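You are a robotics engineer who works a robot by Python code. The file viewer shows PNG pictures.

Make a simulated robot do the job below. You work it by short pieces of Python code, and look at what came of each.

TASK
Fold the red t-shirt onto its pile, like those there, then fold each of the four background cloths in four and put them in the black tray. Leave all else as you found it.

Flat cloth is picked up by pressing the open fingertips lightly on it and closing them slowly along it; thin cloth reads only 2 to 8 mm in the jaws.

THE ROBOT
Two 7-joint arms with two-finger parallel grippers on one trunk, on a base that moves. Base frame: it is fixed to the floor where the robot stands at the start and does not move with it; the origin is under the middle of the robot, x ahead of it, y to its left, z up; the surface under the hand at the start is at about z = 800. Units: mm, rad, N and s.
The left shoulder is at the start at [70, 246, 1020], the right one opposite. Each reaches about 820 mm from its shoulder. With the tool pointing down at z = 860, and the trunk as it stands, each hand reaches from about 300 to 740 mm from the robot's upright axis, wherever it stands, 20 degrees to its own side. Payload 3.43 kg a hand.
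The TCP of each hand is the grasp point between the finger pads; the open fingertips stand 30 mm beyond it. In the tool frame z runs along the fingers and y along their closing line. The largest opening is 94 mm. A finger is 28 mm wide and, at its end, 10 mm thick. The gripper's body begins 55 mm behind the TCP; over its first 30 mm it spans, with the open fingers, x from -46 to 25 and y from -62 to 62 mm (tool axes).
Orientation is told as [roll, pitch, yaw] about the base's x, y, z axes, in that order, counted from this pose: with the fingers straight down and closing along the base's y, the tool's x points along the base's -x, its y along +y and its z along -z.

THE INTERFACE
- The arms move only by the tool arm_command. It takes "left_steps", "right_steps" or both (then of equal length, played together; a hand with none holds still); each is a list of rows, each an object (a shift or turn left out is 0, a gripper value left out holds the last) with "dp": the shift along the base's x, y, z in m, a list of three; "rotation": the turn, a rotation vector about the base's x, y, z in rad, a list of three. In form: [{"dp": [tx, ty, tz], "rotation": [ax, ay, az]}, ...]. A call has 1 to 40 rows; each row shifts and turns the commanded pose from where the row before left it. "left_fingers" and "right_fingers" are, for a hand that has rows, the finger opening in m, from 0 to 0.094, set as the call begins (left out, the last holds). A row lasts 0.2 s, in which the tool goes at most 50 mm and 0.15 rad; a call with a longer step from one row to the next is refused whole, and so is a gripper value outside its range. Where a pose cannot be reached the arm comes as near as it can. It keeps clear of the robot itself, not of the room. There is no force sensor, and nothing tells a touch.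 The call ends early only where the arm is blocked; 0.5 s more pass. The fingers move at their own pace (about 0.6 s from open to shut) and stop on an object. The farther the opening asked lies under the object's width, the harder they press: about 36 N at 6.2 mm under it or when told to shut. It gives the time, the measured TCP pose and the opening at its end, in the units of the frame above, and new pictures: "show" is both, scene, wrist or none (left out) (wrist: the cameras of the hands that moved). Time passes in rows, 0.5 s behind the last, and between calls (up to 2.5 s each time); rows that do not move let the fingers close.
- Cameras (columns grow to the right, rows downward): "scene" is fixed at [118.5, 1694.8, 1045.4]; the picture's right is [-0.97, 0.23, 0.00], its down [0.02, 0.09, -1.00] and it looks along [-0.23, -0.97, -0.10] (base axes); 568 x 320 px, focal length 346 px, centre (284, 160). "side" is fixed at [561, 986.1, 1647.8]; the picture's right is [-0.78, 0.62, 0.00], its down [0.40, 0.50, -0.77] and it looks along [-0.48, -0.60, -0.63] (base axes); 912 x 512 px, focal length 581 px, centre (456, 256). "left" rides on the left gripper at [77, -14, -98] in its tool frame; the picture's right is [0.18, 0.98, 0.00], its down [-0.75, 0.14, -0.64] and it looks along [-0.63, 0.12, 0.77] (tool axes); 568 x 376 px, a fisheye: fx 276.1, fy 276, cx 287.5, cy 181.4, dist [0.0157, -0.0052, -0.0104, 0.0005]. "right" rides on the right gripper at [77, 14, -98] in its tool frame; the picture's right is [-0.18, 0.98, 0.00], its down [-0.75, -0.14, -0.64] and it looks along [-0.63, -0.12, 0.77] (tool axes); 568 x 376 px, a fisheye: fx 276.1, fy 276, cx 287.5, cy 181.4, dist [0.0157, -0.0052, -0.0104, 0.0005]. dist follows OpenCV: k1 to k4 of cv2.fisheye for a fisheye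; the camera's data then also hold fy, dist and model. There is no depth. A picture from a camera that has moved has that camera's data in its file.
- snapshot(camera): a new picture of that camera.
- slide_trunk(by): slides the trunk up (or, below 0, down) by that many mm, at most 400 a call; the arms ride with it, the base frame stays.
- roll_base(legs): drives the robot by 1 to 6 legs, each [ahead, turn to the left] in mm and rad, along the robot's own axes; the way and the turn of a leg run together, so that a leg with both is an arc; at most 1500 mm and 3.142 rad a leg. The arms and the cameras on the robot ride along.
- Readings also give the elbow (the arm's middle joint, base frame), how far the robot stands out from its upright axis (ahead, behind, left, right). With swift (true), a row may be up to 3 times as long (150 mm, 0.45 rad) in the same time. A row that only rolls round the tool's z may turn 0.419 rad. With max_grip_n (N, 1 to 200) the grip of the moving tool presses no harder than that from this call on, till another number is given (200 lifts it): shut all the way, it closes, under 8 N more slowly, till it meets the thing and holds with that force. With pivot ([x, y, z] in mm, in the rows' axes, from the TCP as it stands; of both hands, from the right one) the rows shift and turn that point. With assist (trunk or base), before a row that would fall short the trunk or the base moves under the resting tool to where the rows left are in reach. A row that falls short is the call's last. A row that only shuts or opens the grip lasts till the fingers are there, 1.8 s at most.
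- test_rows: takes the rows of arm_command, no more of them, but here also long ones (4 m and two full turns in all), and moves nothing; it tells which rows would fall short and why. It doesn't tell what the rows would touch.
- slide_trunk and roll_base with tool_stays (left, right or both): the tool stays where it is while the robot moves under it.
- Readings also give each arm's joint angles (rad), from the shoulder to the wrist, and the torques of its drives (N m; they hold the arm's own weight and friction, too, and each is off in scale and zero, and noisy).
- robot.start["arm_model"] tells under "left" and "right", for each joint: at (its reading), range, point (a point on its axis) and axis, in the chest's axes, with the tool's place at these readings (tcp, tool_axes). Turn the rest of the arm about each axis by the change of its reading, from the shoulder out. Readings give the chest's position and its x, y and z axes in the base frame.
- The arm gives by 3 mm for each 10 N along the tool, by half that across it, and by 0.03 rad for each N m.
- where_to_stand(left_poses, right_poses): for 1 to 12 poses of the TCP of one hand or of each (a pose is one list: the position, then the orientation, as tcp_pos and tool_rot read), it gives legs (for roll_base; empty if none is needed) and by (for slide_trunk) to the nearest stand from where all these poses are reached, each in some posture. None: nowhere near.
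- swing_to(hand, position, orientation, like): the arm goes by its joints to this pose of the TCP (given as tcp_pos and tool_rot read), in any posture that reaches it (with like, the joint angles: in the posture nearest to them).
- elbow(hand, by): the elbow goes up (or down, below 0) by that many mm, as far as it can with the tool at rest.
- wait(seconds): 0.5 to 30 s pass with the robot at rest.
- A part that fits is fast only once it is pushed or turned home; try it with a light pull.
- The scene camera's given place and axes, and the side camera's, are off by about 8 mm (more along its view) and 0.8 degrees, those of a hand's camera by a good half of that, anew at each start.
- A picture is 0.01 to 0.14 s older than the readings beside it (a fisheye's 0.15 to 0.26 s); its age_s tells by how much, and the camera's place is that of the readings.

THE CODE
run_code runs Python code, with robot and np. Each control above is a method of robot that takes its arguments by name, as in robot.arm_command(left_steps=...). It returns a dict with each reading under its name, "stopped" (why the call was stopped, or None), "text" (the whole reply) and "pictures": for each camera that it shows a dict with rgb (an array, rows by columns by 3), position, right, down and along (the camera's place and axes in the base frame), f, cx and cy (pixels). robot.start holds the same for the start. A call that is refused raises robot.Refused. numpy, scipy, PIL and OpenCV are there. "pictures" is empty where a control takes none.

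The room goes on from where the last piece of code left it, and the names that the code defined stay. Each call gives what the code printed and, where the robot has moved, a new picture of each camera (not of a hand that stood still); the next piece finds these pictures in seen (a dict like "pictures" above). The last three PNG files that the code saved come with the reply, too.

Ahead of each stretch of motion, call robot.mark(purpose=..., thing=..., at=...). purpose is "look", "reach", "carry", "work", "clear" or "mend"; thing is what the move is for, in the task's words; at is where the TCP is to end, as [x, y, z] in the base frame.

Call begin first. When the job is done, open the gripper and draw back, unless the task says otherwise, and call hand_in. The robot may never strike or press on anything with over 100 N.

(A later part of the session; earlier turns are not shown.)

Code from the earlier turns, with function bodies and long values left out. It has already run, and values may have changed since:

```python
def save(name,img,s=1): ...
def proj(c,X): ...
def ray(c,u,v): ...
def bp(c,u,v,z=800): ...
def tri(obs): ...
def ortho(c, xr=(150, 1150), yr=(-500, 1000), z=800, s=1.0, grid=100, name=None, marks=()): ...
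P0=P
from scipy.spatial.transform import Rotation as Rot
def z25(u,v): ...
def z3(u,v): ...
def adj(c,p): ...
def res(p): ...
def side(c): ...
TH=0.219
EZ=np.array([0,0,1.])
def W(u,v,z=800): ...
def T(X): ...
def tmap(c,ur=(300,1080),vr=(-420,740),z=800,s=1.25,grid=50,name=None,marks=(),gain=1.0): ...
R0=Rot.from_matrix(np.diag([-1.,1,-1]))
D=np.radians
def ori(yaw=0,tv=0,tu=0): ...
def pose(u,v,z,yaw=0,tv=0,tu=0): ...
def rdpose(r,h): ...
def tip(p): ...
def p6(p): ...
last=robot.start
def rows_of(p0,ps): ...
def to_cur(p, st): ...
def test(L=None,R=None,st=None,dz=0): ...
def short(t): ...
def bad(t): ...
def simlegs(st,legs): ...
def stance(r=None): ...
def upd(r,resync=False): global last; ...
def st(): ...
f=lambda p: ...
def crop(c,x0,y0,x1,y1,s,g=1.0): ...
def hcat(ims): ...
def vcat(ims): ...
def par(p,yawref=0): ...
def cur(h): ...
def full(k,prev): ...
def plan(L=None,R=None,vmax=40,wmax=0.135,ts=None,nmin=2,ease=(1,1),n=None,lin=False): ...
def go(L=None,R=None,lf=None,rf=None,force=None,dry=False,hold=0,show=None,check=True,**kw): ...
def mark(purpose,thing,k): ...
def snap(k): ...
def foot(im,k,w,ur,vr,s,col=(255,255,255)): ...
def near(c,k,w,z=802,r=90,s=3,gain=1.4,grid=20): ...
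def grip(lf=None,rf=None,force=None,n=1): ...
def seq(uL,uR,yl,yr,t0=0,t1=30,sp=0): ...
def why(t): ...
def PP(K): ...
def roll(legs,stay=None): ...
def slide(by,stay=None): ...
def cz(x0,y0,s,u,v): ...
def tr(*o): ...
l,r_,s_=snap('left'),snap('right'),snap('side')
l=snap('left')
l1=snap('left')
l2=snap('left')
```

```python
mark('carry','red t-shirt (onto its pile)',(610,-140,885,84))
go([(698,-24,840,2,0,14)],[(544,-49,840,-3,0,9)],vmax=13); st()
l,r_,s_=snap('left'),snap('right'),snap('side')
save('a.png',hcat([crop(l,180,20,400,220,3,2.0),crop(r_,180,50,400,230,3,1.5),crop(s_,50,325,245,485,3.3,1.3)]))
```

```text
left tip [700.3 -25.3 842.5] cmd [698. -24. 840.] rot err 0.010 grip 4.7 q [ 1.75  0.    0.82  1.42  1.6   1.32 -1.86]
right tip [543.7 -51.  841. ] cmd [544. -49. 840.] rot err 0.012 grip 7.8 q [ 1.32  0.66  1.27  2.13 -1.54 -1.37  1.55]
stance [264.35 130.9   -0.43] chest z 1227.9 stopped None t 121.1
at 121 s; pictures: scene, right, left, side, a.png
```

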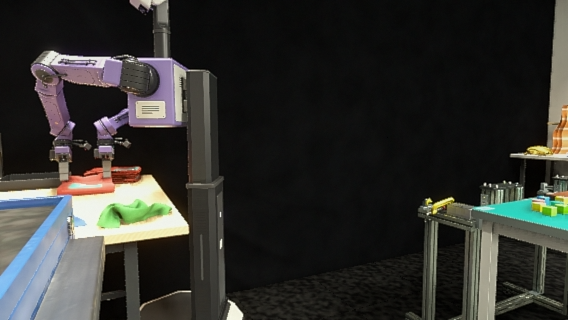

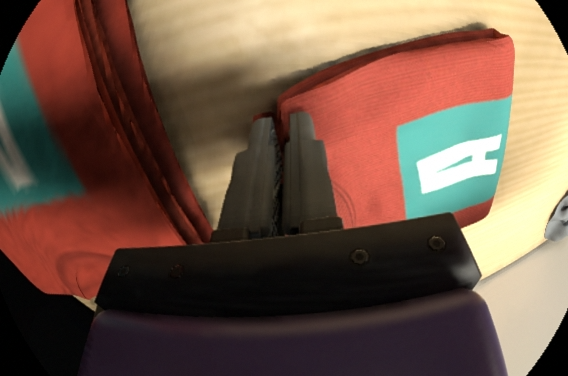

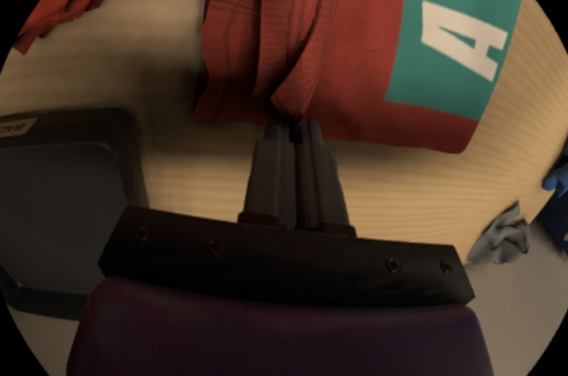

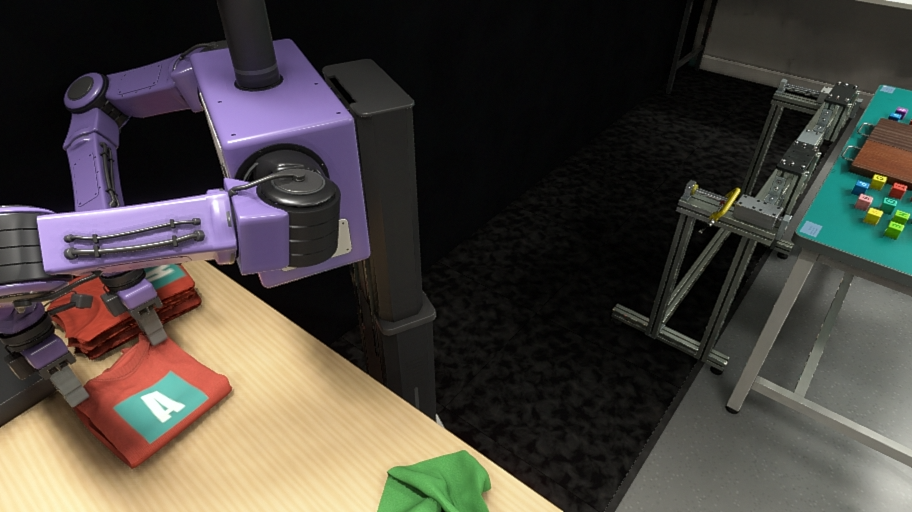

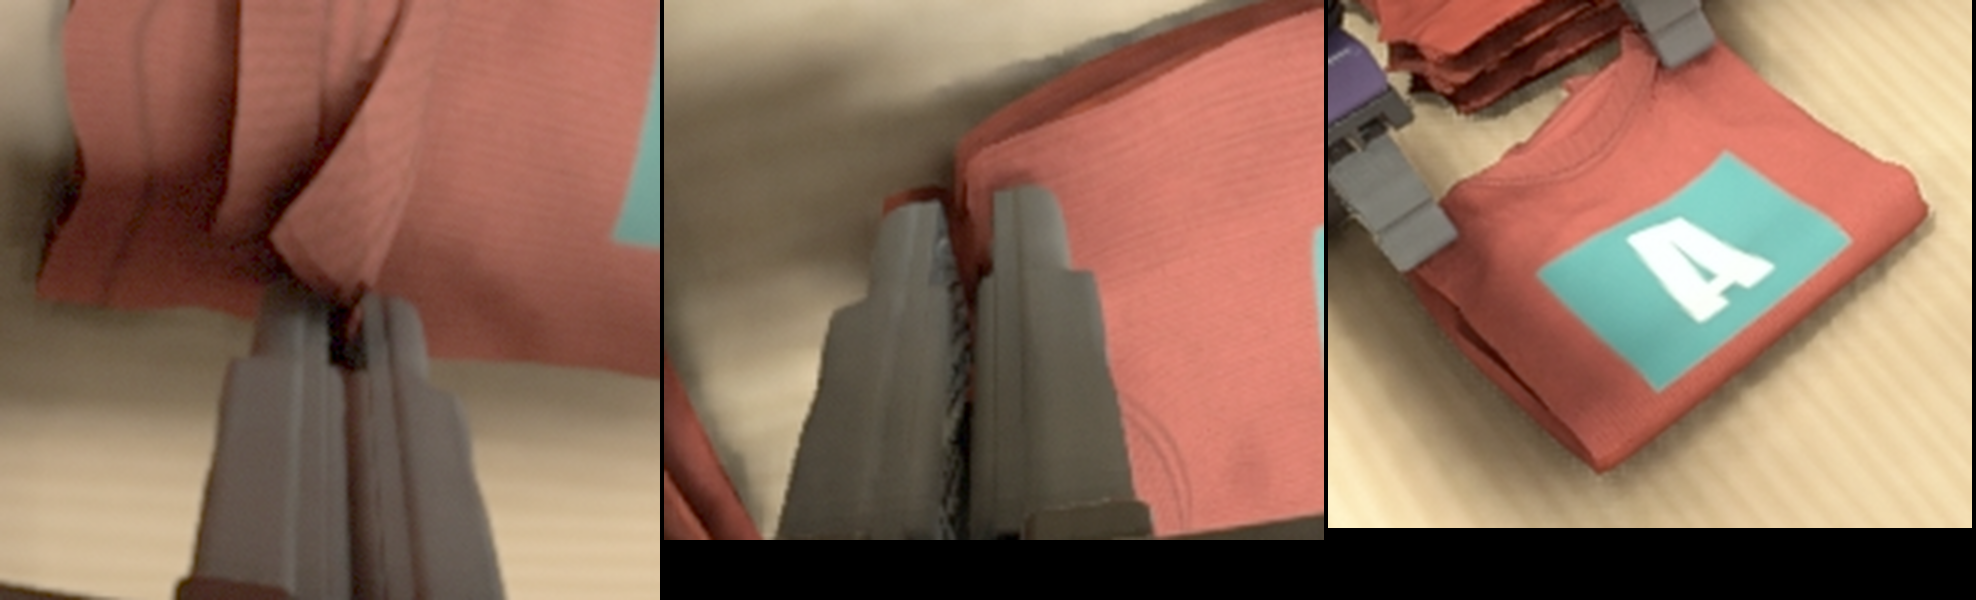

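```python
mark('mend','red t-shirt (take the far hem corner too)',(700,-38,808,2,0,14))
go([(698,-28,822,2,0,14)],[(544,-52,808,-3,0,9)],vmax=13)
go([(700,-38,826,2,0,14)],None,lf=60,vmax=10); st()
l=snap('left')
save('a.png',hcat([near(l,(702,-40,806,2),60,z=805,r=60,s=5,gain=2.0,grid=10),crop(l,180,20,400,220,3,2.0)]))
```

```text
left tip [701.3 -39.7 827.4] cmd [700. -38. 826.] rot err 0.010 grip 60.4 q [ 1.7  -0.05  0.81  1.31  1.6   1.33 -1.9 ]
right tip [544.2 -52.9 810.5] cmd [544. -52. 808.] rot err 0.014 grip 7.8 q [ 1.27  0.65  1.23  2.07 -1.63 -1.3   1.51]
stance [264.35 130.9   -0.43] chest z 1227.9 stopped None t 123.4
at 124 s; pictures: scene, right, left, side, a.png
```

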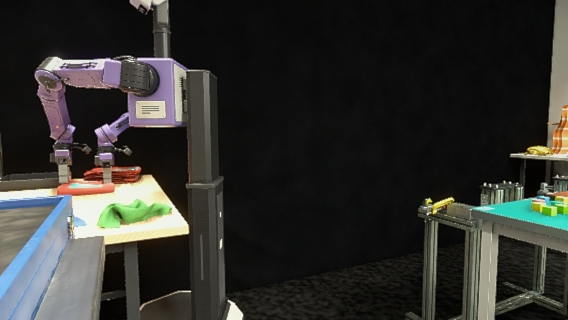

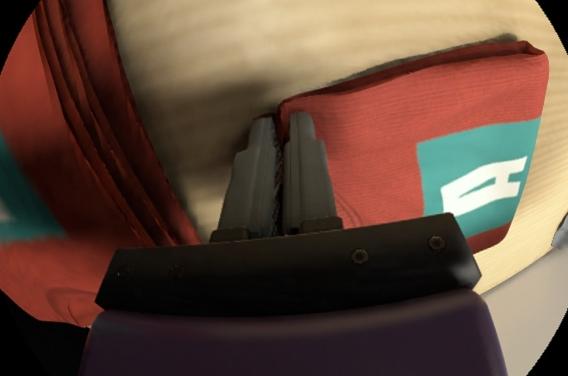

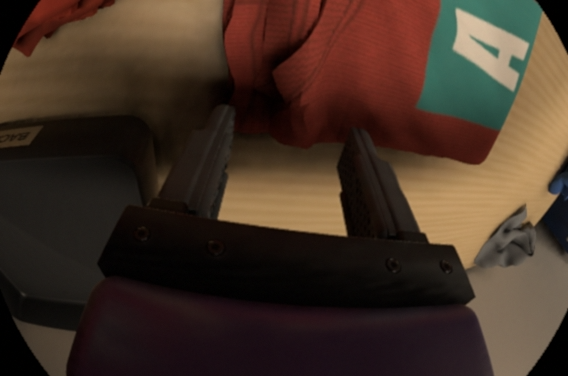

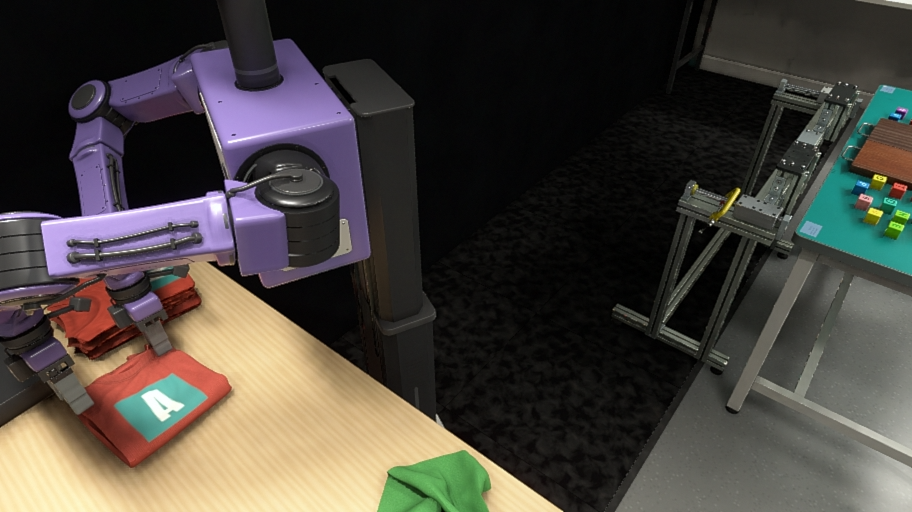

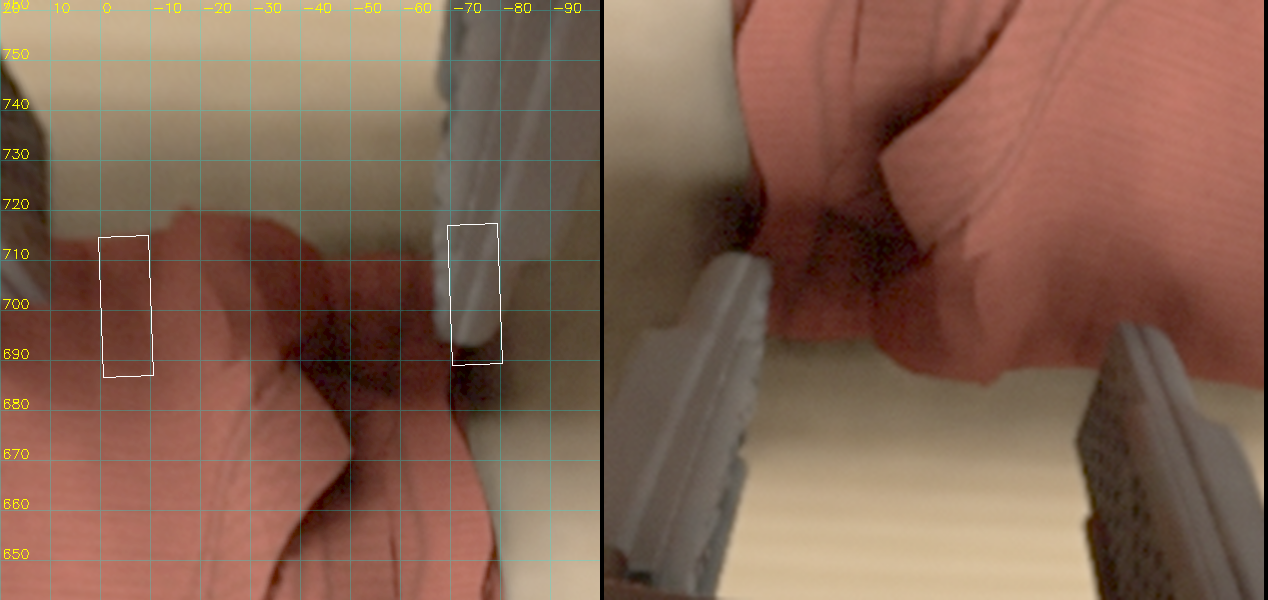

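```python
go([(697,-46,820,2,0,14),(696,-47,804.5,2,0,14)],None,vmax=9); st()
l=snap('left')
grip(30,None,35); st()
l1=snap('left')
save('a.png',hcat([crop(x,200,20,400,200,4,2.2) for x in(l,l1)]))
```

```text
left tip [698.3 -48.6 810. ] cmd [696.  -47.  804.5] rot err 0.010 grip 59.5 q [ 1.64 -0.09  0.81  1.24  1.6   1.32 -1.9 ]
right tip [543.9 -52.6 810.6] cmd [544. -52. 808.] rot err 0.018 grip 7.8 q [ 1.26  0.65  1.23  2.07 -1.63 -1.3   1.51]
stance [264.25 130.92  -0.43] chest z 1228.7 stopped None t 125.0
left tip [697.2 -48.4 807.1] cmd [696.  -47.  804.5] rot err 0.007 grip 29.8 q [ 1.64 -0.09  0.8   1.24  1.59  1.32 -1.89]
right tip [544.  -52.9 810.6] cmd [544. -52. 808.] rot err 0.016 grip 7.8 q [ 1.27  0.65  1.23  2.07 -1.63 -1.3   1.51]
stance [264.35 130.9   -0.43] chest z 1228.6 stopped None t 125.9
at 126 s; pictures: scene, left, side, a.png
```

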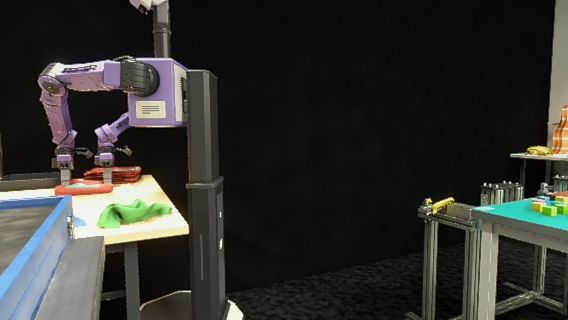

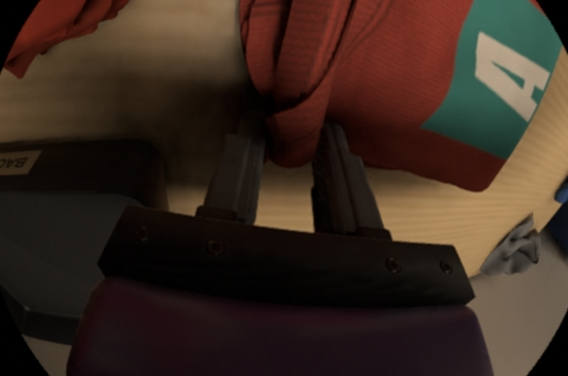

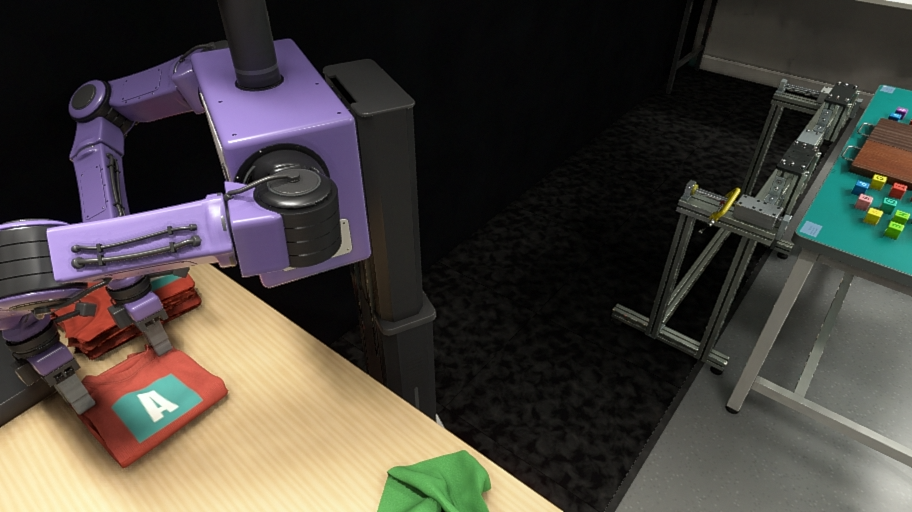

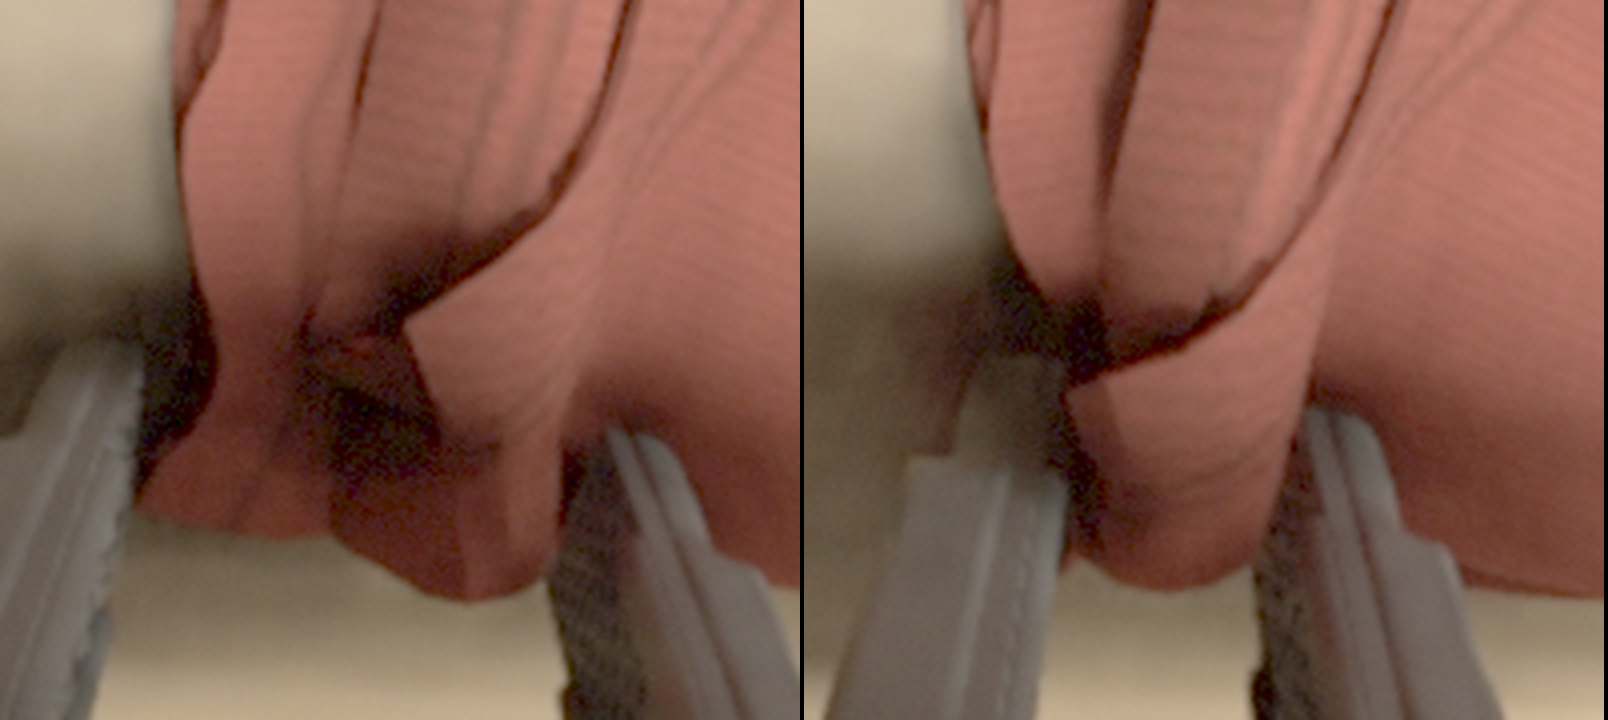

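```python
go([(696,-47,803.5,2,0,20)],None,vmax=9)
grip(0,None,35); st()
mark('carry','red t-shirt (onto its pile)',(610,-140,885,84))
go([(696,-40,845,2,0,12)],[(544,-45,845,-3,0,9)],vmax=14); st()
l,s_=snap('left'),snap('side')
save('a.png',hcat([crop(l,180,20,400,220,3,2.0),crop(s_,50,325,245,485,3.3,1.3)]))
```

```text
left tip [697.1 -47.8 808.9] cmd [696.  -47.  803.5] rot err 0.007 grip 11.0 q [ 1.6  -0.18  0.77  1.1   1.61  1.47 -2.  ]
right tip [543.9 -52.5 810.7] cmd [544. -52. 808.] rot err 0.017 grip 7.8 q [ 1.27  0.65  1.23  2.07 -1.63 -1.3   1.51]
stance [264.25 130.92  -0.43] chest z 1228.6 stopped None t 128.4
left tip [697.7 -42.6 848.1] cmd [696. -40. 845.] rot err 0.007 grip 10.6 q [ 1.74 -0.    0.85  1.39  1.59  1.32 -1.86]
right tip [543.5 -45.7 844.9] cmd [544. -45. 845.] rot err 0.012 grip 7.8 q [ 1.33  0.65  1.26  2.14 -1.54 -1.37  1.57]
stance [264.35 130.9   -0.43] chest z 1229.2 stopped None t 129.9
at 130 s; pictures: scene, right, left, side, a.png
```

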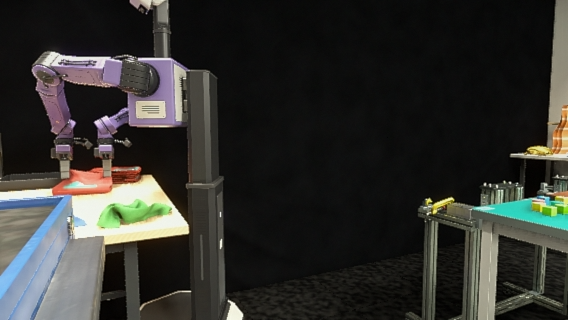

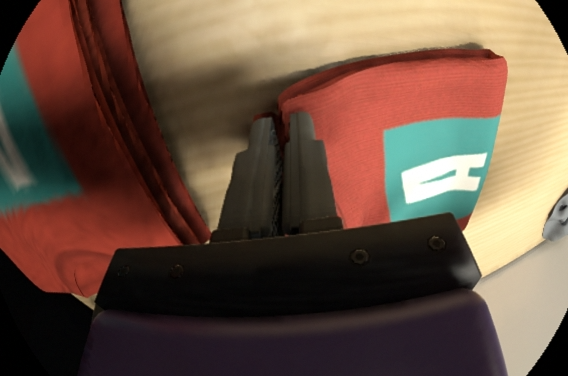

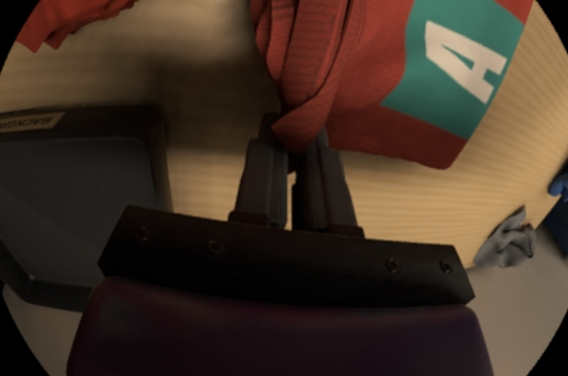

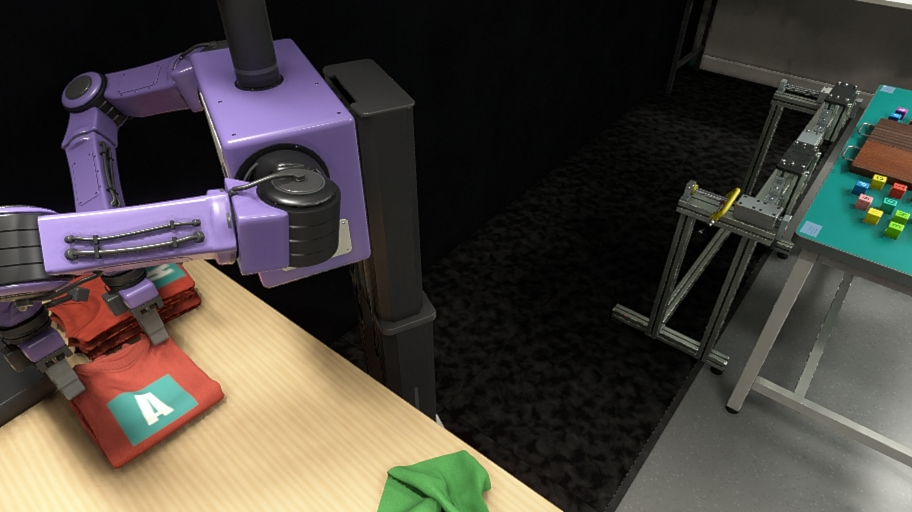

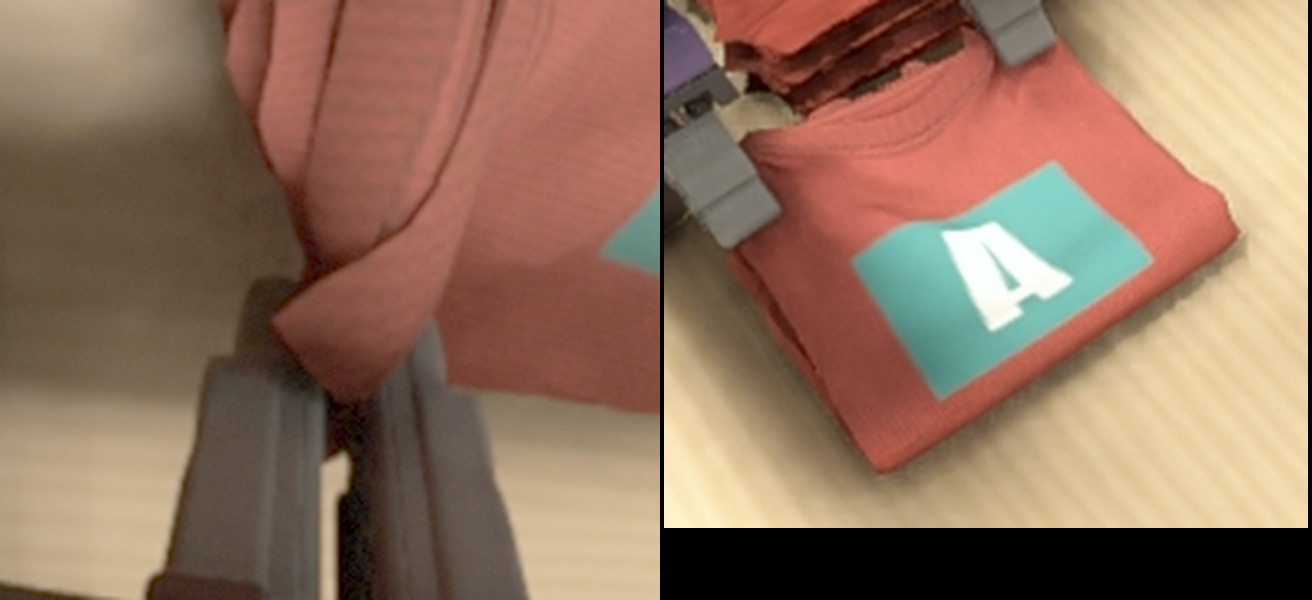

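```python
def hand(u,v,z,yaw,tilt):
    # tilt about the tool's own x (positive: fingers point along the closing line's +y side)
    R=Rot.from_rotvec(EZ*(TH+D(yaw)))*Rot.from_rotvec([D(tilt),0,0])*R0
    p=(W(u,v,z)-30*R.apply([0,0,1]),R); return tuple(par(p,yaw))
def pair(u,v,z,a,tilt,sep=152,yl=2,yr=-3,dl=0):
    e=np.array([np.cos(D(a)),np.sin(D(a))]); f=np.array([-e[1],e[0]])
    A=np.array([u,v])+e*sep/2+f*dl; B=np.array([u,v])-e*sep/2
    return hand(*A,z,a+yl,tilt),hand(*B,z,a+yr,tilt)
def pairs(K,**kw):
    P=[pair(*k,**kw) for k in K]; return [p[0] for p in P],[p[1] for p in P]
PS=lambda ks:[pose(*k) for k in ks]
K1=[(618,-25,920,4,6),(605,-10,1000,20,3),(585,-20,1072,45,0)]
A,B=pairs(K1); print(why(test(PS(A),PS(B))))
K2=[(500,-150,1075,50,0),(420,-195,1075,84,0),(405,-200,1050,84,5),(470,-207,990,84,15),(530,-213,935,84,25),(584,-219,885,84,35)]
A,B=pairs(K2)
for h in(-.6,-.7,-.8,-.9,-1.0): print(h,why(test(PS(A),PS(B),(264,131,h))))
```

```text
ok
-0.6 ok
-0.7 ok
-0.8 ok
-0.9 [('right', '6', 'the arm is stretched', '17.0')]
-1.0 [('right', '6', 'joint 2 at its end (1 is at ', '38.0')]
at 130 s; pictures: scene, side
```

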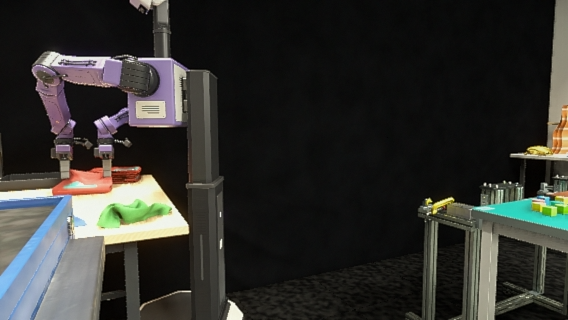

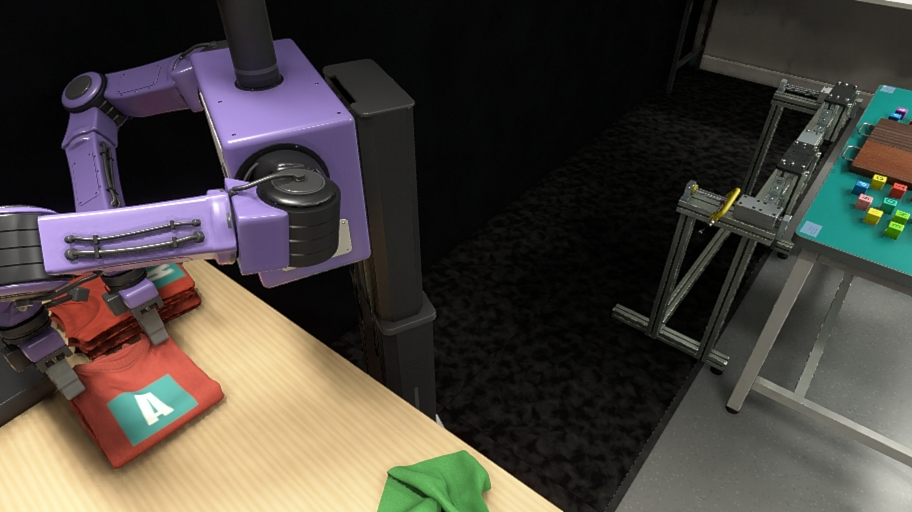

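```python
A,B=pairs(K1+K2); print('no swivel:',why(test(PS(A),PS(B))))
A,B=pairs(K1); go(A,B,vmax=26); st()
roll([[0,-0.27]]); st(); print(cur('left'),cur('right'))
```

```text
no swivel: [('left', '5', 'the arm would meet the other', '67.0'), ('right', '4, 5, 6', 'joint 4 at its end (1 is at ', '29.0')]
left tip [ 641.    30.2 1074.3] cmd [ 638.7   33.7 1072. ] rot err 0.007 grip 9.8 q [ 2.34  0.5   1.04  2.09  1.74  1.4  -1.  ]
right tip [ 531.4  -74.2 1073.8] cmd [ 531.3  -73.7 1072. ] rot err 0.017 grip 7.8 q [ 1.8   0.72  1.59  2.31 -0.72 -1.92  1.06]
stance [264.35 130.9   -0.43] chest z 1228.0 stopped None t 133.0
left tip [ 602.1  -61.5 1073.5] cmd [ 602.1  -61.5 1073.5] rot err 0.000 grip 9.8 q [ 2.34  0.5   1.04  2.1   1.74  1.4  -0.99]
right tip [ 469.7 -134.4 1072.4] cmd [ 469.7 -134.4 1072.4] rot err 0.000 grip 7.8 q [ 1.79  0.72  1.59  2.31 -0.72 -1.92  1.05]
stance [271.26 132.94  -0.69] chest z 1228.0 stopped None t 134.5
[ 602.12  -61.53 1073.5    32.03    0.42   -0.19] [ 469.67 -134.38 1072.4    26.64   -0.54    0.21]
at 135 s; pictures: scene, right, left, side
```

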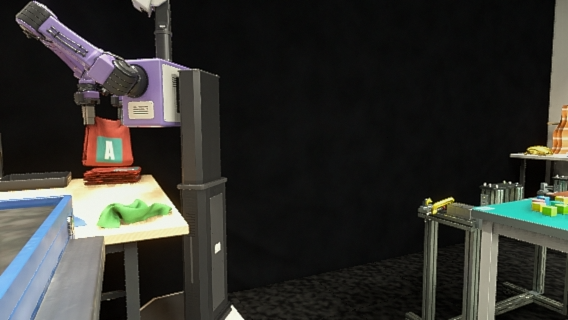

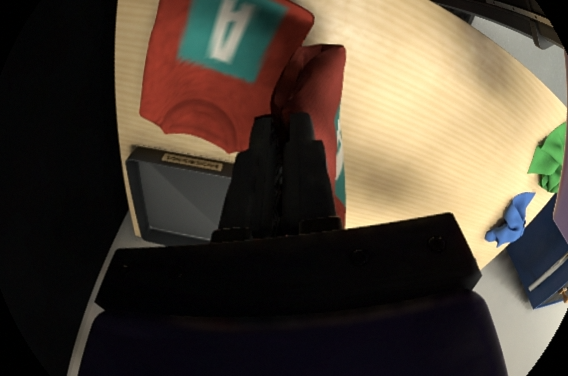

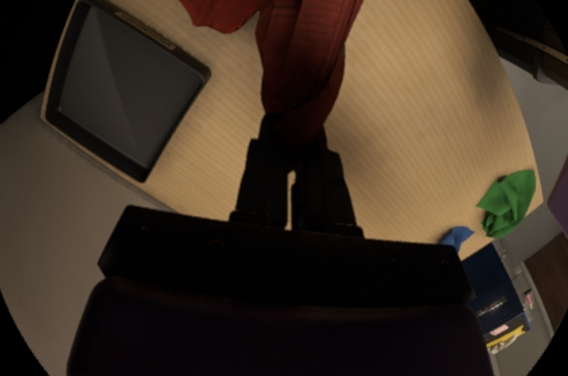

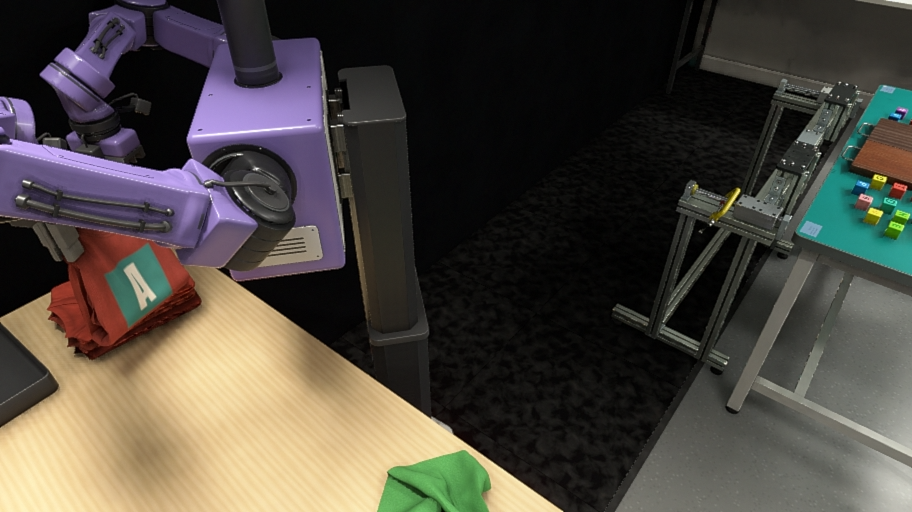

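```python
K2=[(480,-150,1075,55,0),(425,-194,1070,82,0),(418,-201,1046,84,4),(470,-207,992,84,14)]
A,B=pairs(K2); go(A,B,vmax=22); st()
l,r_,s_=snap('left'),snap('right'),snap('side')
save('a.png',hcat([crop(s_,20,180,260,385,3.5,1.3),crop(snap('scene'),50,110,170,200,7)]))
```

```text
STOPPED stopped in row 5 (right hand): the arm was blocked; the commanded pose is now the measured one
Traceback (most recent call last):
  File "code70", line 3, in <module>
    A,B=pairs(K2); go(A,B,vmax=22); st()
                   ~~^^^^^^^^^^^^^
  File "code15", line 56, in go
    print('STOPPED',r['stopped']); upd(r,True); raise RuntimeError('stopped')
                                                ^^^^^^^^^^^^^^^^^^^^^^^^^^^^^
RuntimeError: stopped
at 136 s; pictures: scene, right, left, side
```

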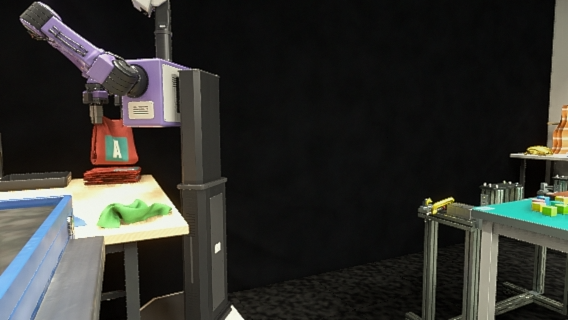

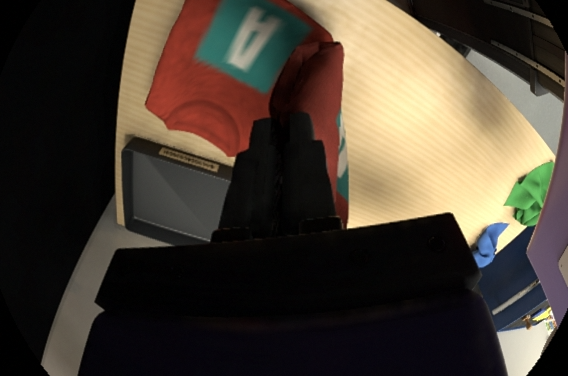

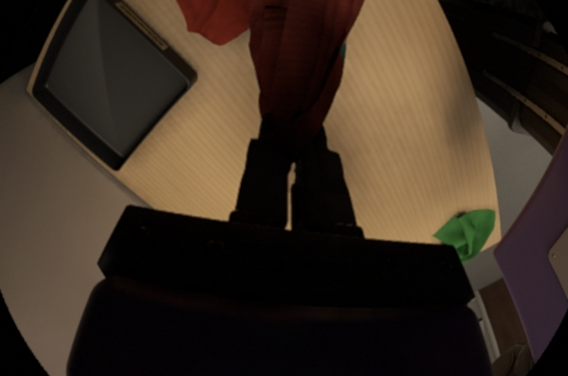

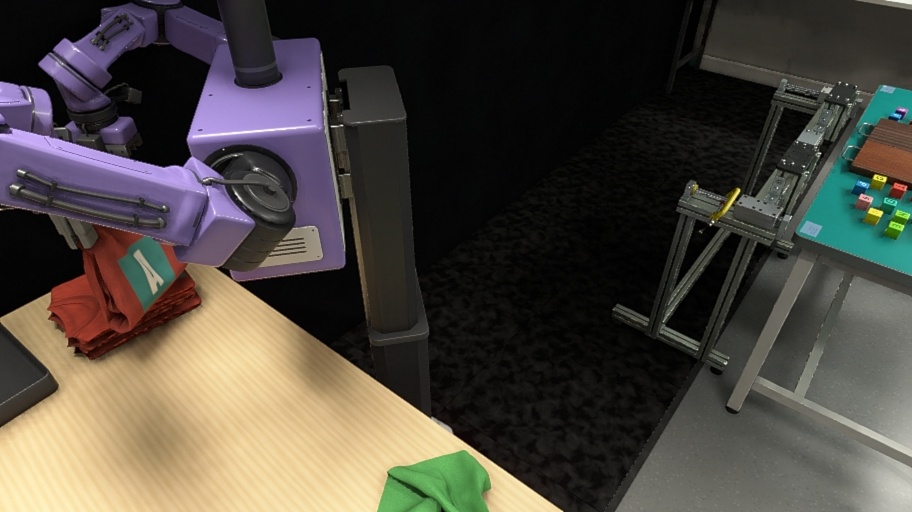

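```python
st(); print(last['text']); print('elbows',T(last['left_elbow']),T(last['right_elbow']))
def bright(im,g=2.6): return (255*(im/255.)**(1/g)).astype(np.uint8)
save('a.png',bright(seen['side']['rgb']),1.5)
save('b.png',hcat([bright(seen['right']['rgb']),bright(P0['right']['rgb'])]),1.4)
save('c.png',bright(seen['scene']['rgb']),2)
```

```text
left tip [ 574.2  -70.8 1077.2] cmd [ 574.2  -70.8 1077.2] rot err 0.000 grip 9.8 q [ 2.34  0.43  1.09  2.09  1.76  1.39 -0.76]
right tip [ 457.  -163.9 1077.9] cmd [ 457.  -163.9 1077.9] rot err 0.000 grip 7.8 q [ 1.78  0.84  1.61  2.33 -0.69 -1.97  0.84]
stance [271.28 133.04  -0.69] chest z 1229.2 stopped stopped in row 5 (right hand): the arm was blocked; the commanded pose is now the measured one t 136.0
clock: 136.0
left_tcp_pos: [576.0, 55.8, 1107.2]
left_tool_rot: [0.001, 0.008, 0.934]
left_grip_width: 9.8
left_joint angles: [2.339, 0.433, 1.093, 2.093, 1.759, 1.393, -0.761]
left_joint torques: [13.13, 2.33, 6.88, -4.67, 0.12, 0.18, 0.12]
left_elbow: [637.0, 365.3, 1407.4]
right_tcp_pos: [481.5, -60.8, 1107.9]
right_tool_rot: [-0.003, -0.006, 0.833]
right_grip_width: 7.8
right_joint angles: [1.782, 0.838, 1.614, 2.334, -0.691, -1.967, 0.843]
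right_joint torques: [12.2, -0.31, 6.18, -1.6, 0.11, -0.19, -0.06]
right_elbow: [283.3, -331.9, 1273.8]
left joints allow a turn about the tool's z of: [2.094, -4.363]
right joints allow a turn about the tool's z of: [3.142, -4.538]
trunk travel left (down, up): [-805.0, 35.0]
robot x, y, heading: [235.9, 188.8, -0.47]
stands out: [423.0, 272.0, 415.0, 504.0]
chest position: [236.8, 188.0, 1229.2]
chest axes: [[0.8901, -0.4559, -0.0003], [0.4559, 0.8901, -0.0014], [0.0009, 0.0011, 1.0]]
stopped in row 5 (right hand): the arm was blocked; the commanded pose is now the measured one
elbows [ 701.15  218.18 1407.4 ] [ 204.43 -385.52 1273.8 ]
at 136 s; pictures: a.png, b.png, c.png
```

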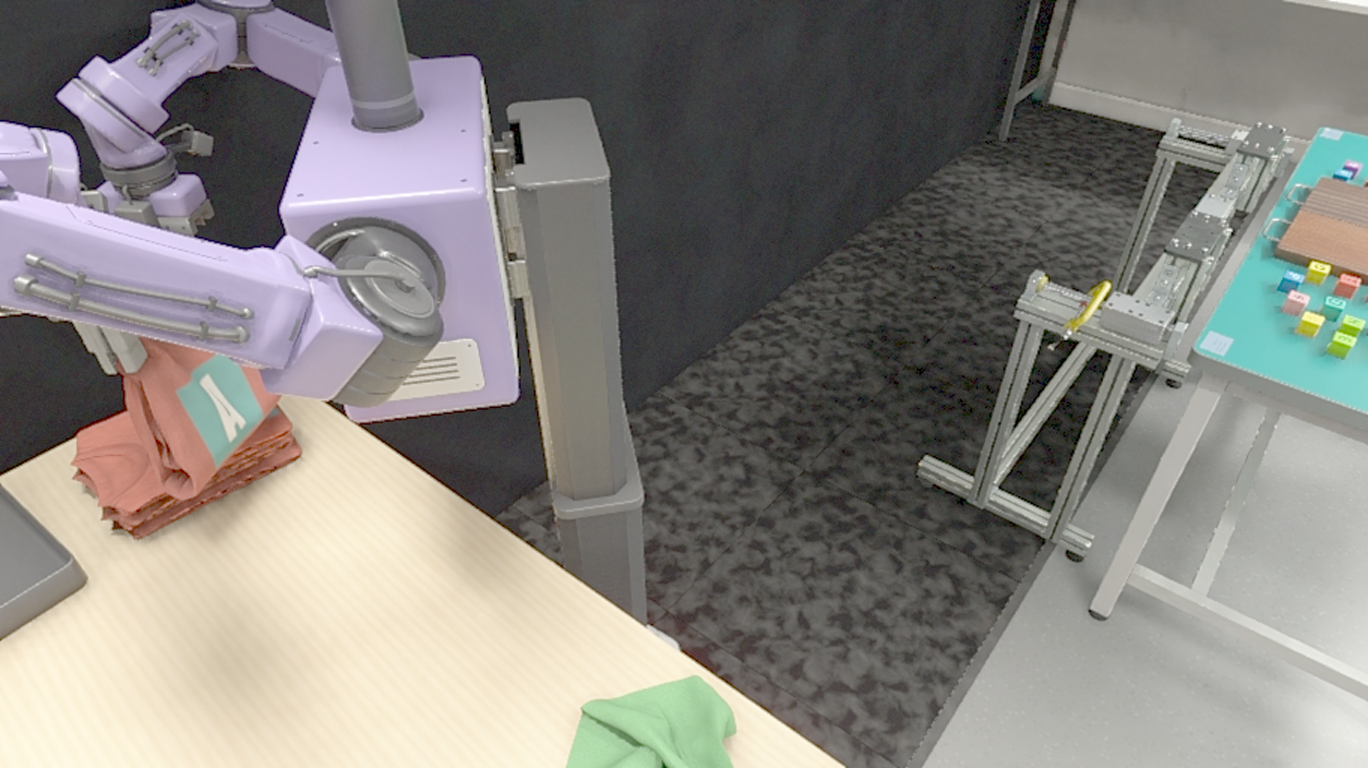

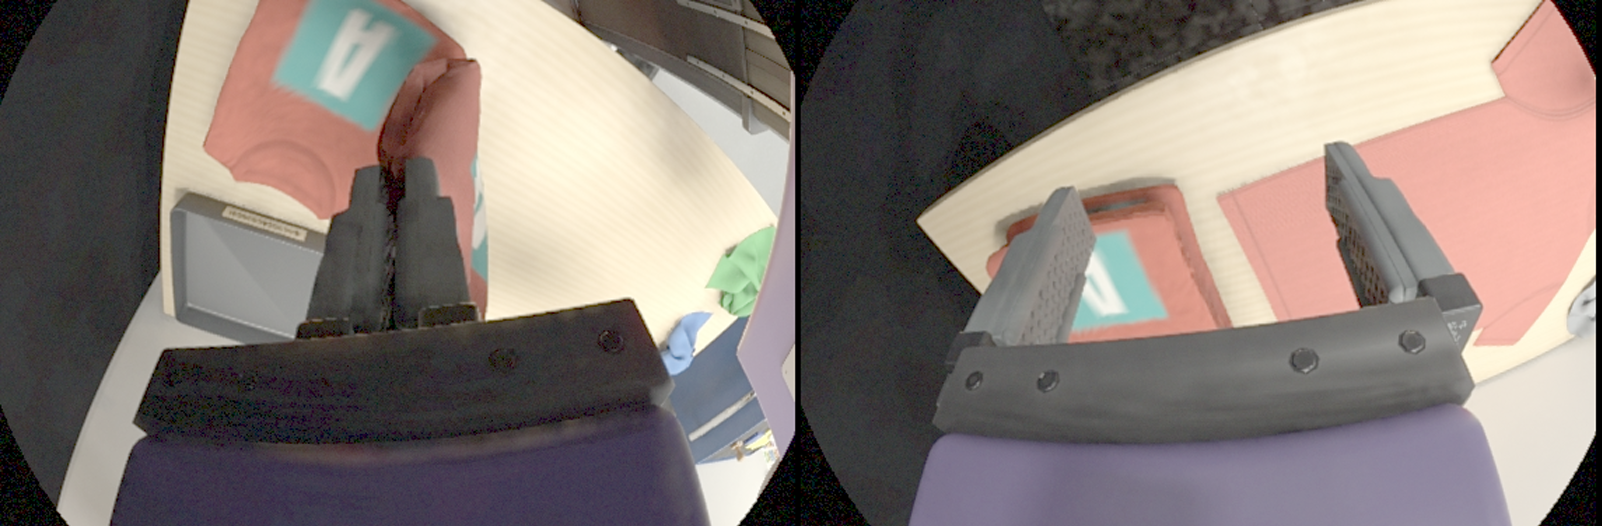

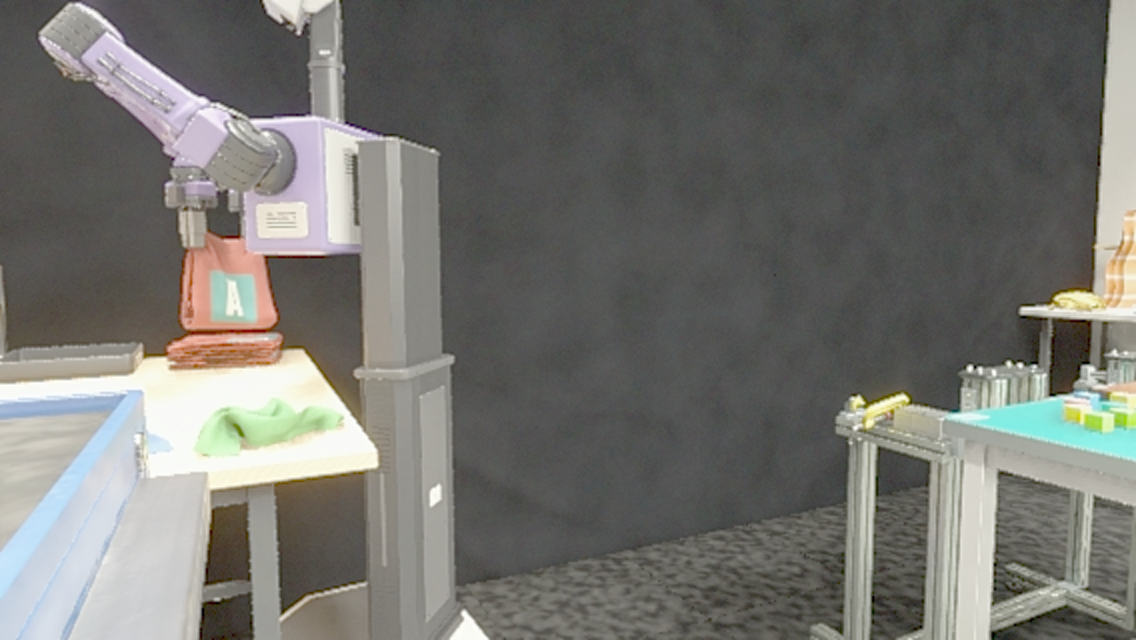

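```python
sd=side(seen['side'])
print([T(bp(sd,x/1.5,y/1.5,0)).round(0) for x,y in[(632,405),(1000,140),(500,515)]])
mark('mend','red t-shirt (right elbow away from the wall)',tuple(cur('right')))
r=upd(robot.elbow(hand='right',by=190)); st(); print('elbows',T(last['left_elbow']),T(last['right_elbow']))
```

```text
[array([-606., -457.,    0.]), array([-2944.,  -352.,     0.]), array([ -88., -441.,    0.])]
left tip [ 573.   -72.5 1078.1] cmd [ 574.2  -70.8 1077.2] rot err 0.006 grip 9.8 q [ 2.34  0.43  1.09  2.09  1.76  1.4  -0.76]
right tip [ 456.8 -165.4 1076.8] cmd [ 457.  -163.9 1077.9] rot err 0.006 grip 7.8 q [ 2.75  0.49  0.74  2.34 -0.47 -1.14  0.14]
stance [271.26 132.94  -0.69] chest z 1228.7 stopped None t 138.2
elbows [ 700.6   218.92 1403.7 ] [ 183.42 -270.   1461.8 ]
at 138 s; pictures: scene, side
```

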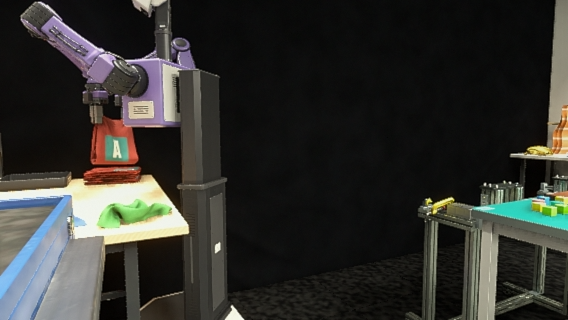

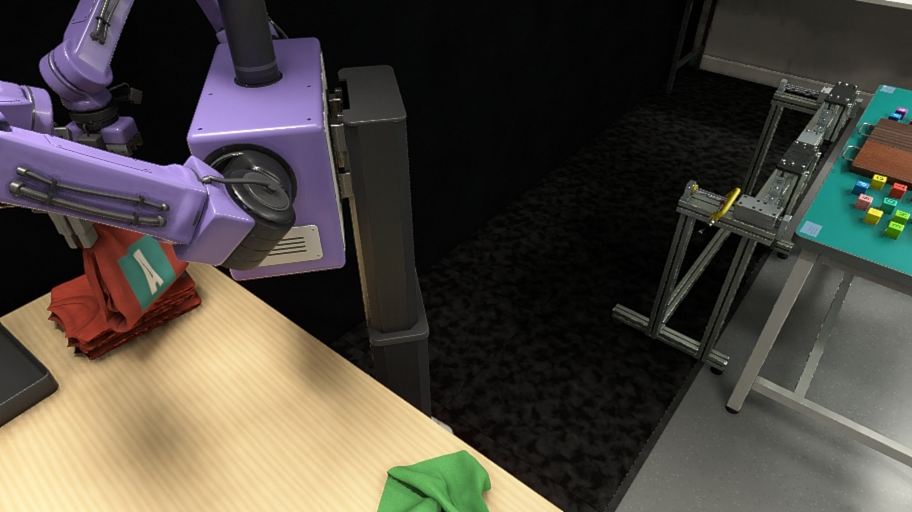

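```python
def elb(): print('elbows',T(last['left_elbow']).round(0),T(last['right_elbow']).round(0))
mark('carry','red t-shirt (onto its pile)',(587,-140,885,86))
A,B=pairs([(465,-162,1076,60,0)]); go(A,B,vmax=24,ease=(1,0)); elb()
if T(last['right_elbow'])[1]>-325:
    A,B=pairs([(428,-194,1070,81,0),(418,-201,1048,84,4)]); go(A,B,vmax=22); elb()
st()
```

```text
elbows [ 671.  166. 1416.] [ 129. -315. 1420.]
elbows [ 638.  106. 1402.] [ 115. -342. 1382.]
left tip [ 426.5 -125.  1049. ] cmd [ 425.9 -125.4 1048. ] rot err 0.009 grip 9.4 q [ 2.26 -0.    1.24  1.92  1.9   1.24  0.33]
right tip [ 408.5 -277.5 1046.5] cmd [ 410.1 -276.6 1048. ] rot err 0.007 grip 7.0 q [ 2.64  0.91  0.56  2.29 -0.69 -1.46 -0.72]
stance [271.26 132.94  -0.69] chest z 1228.3 stopped None t 141.7
at 142 s; pictures: scene, right, left, side
```

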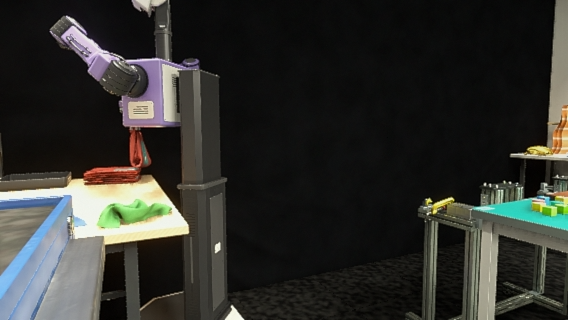

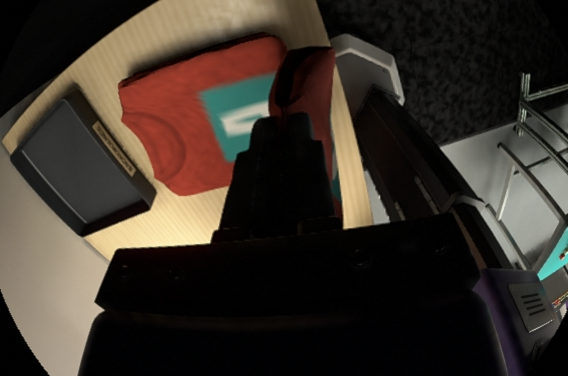

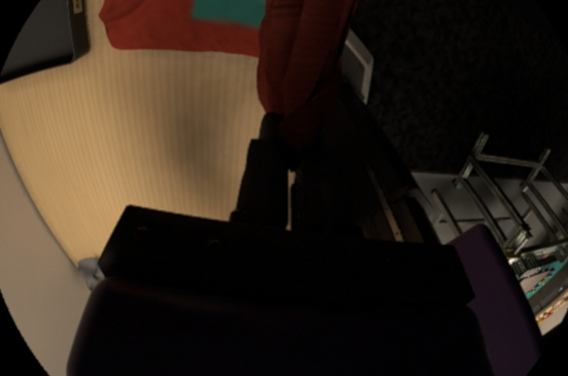

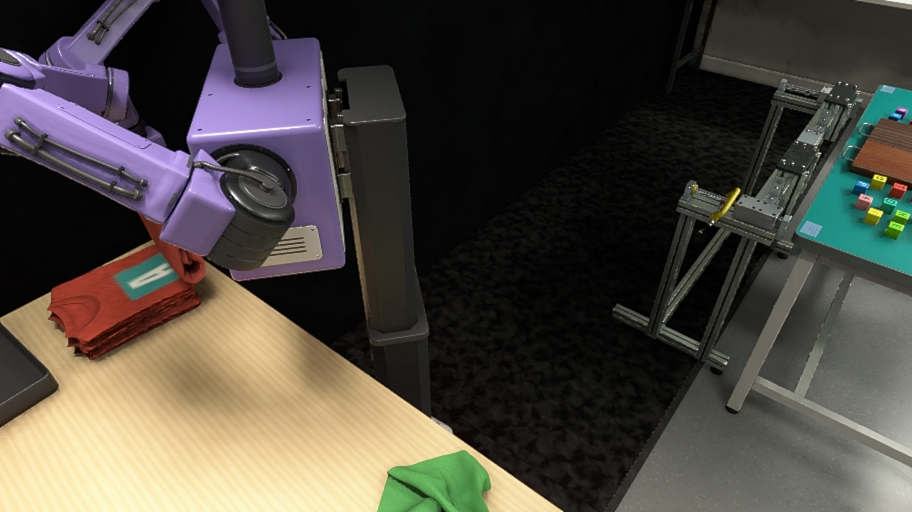

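```python
save('a.png',hcat([crop(seen['scene'],75,115,170,195,9,1.2),crop(seen['side'],120,205,230,320,6,1.4)]))
sc=seen['scene']
for p in[(410,-110,857),(407,-200,857),(640,-166,857),(426,-125,1049)]: print(p,(proj(sc,W(*p))-[75,115])*9)
```

```text
(410, -110, 857) [533.02 471.25]
(407, -200, 857) [530.61 453.46]
(640, -166, 857) [ 26.71 483.07]
(426, -125, 1049) [481.92  97.24]
at 142 s; pictures: a.png
```

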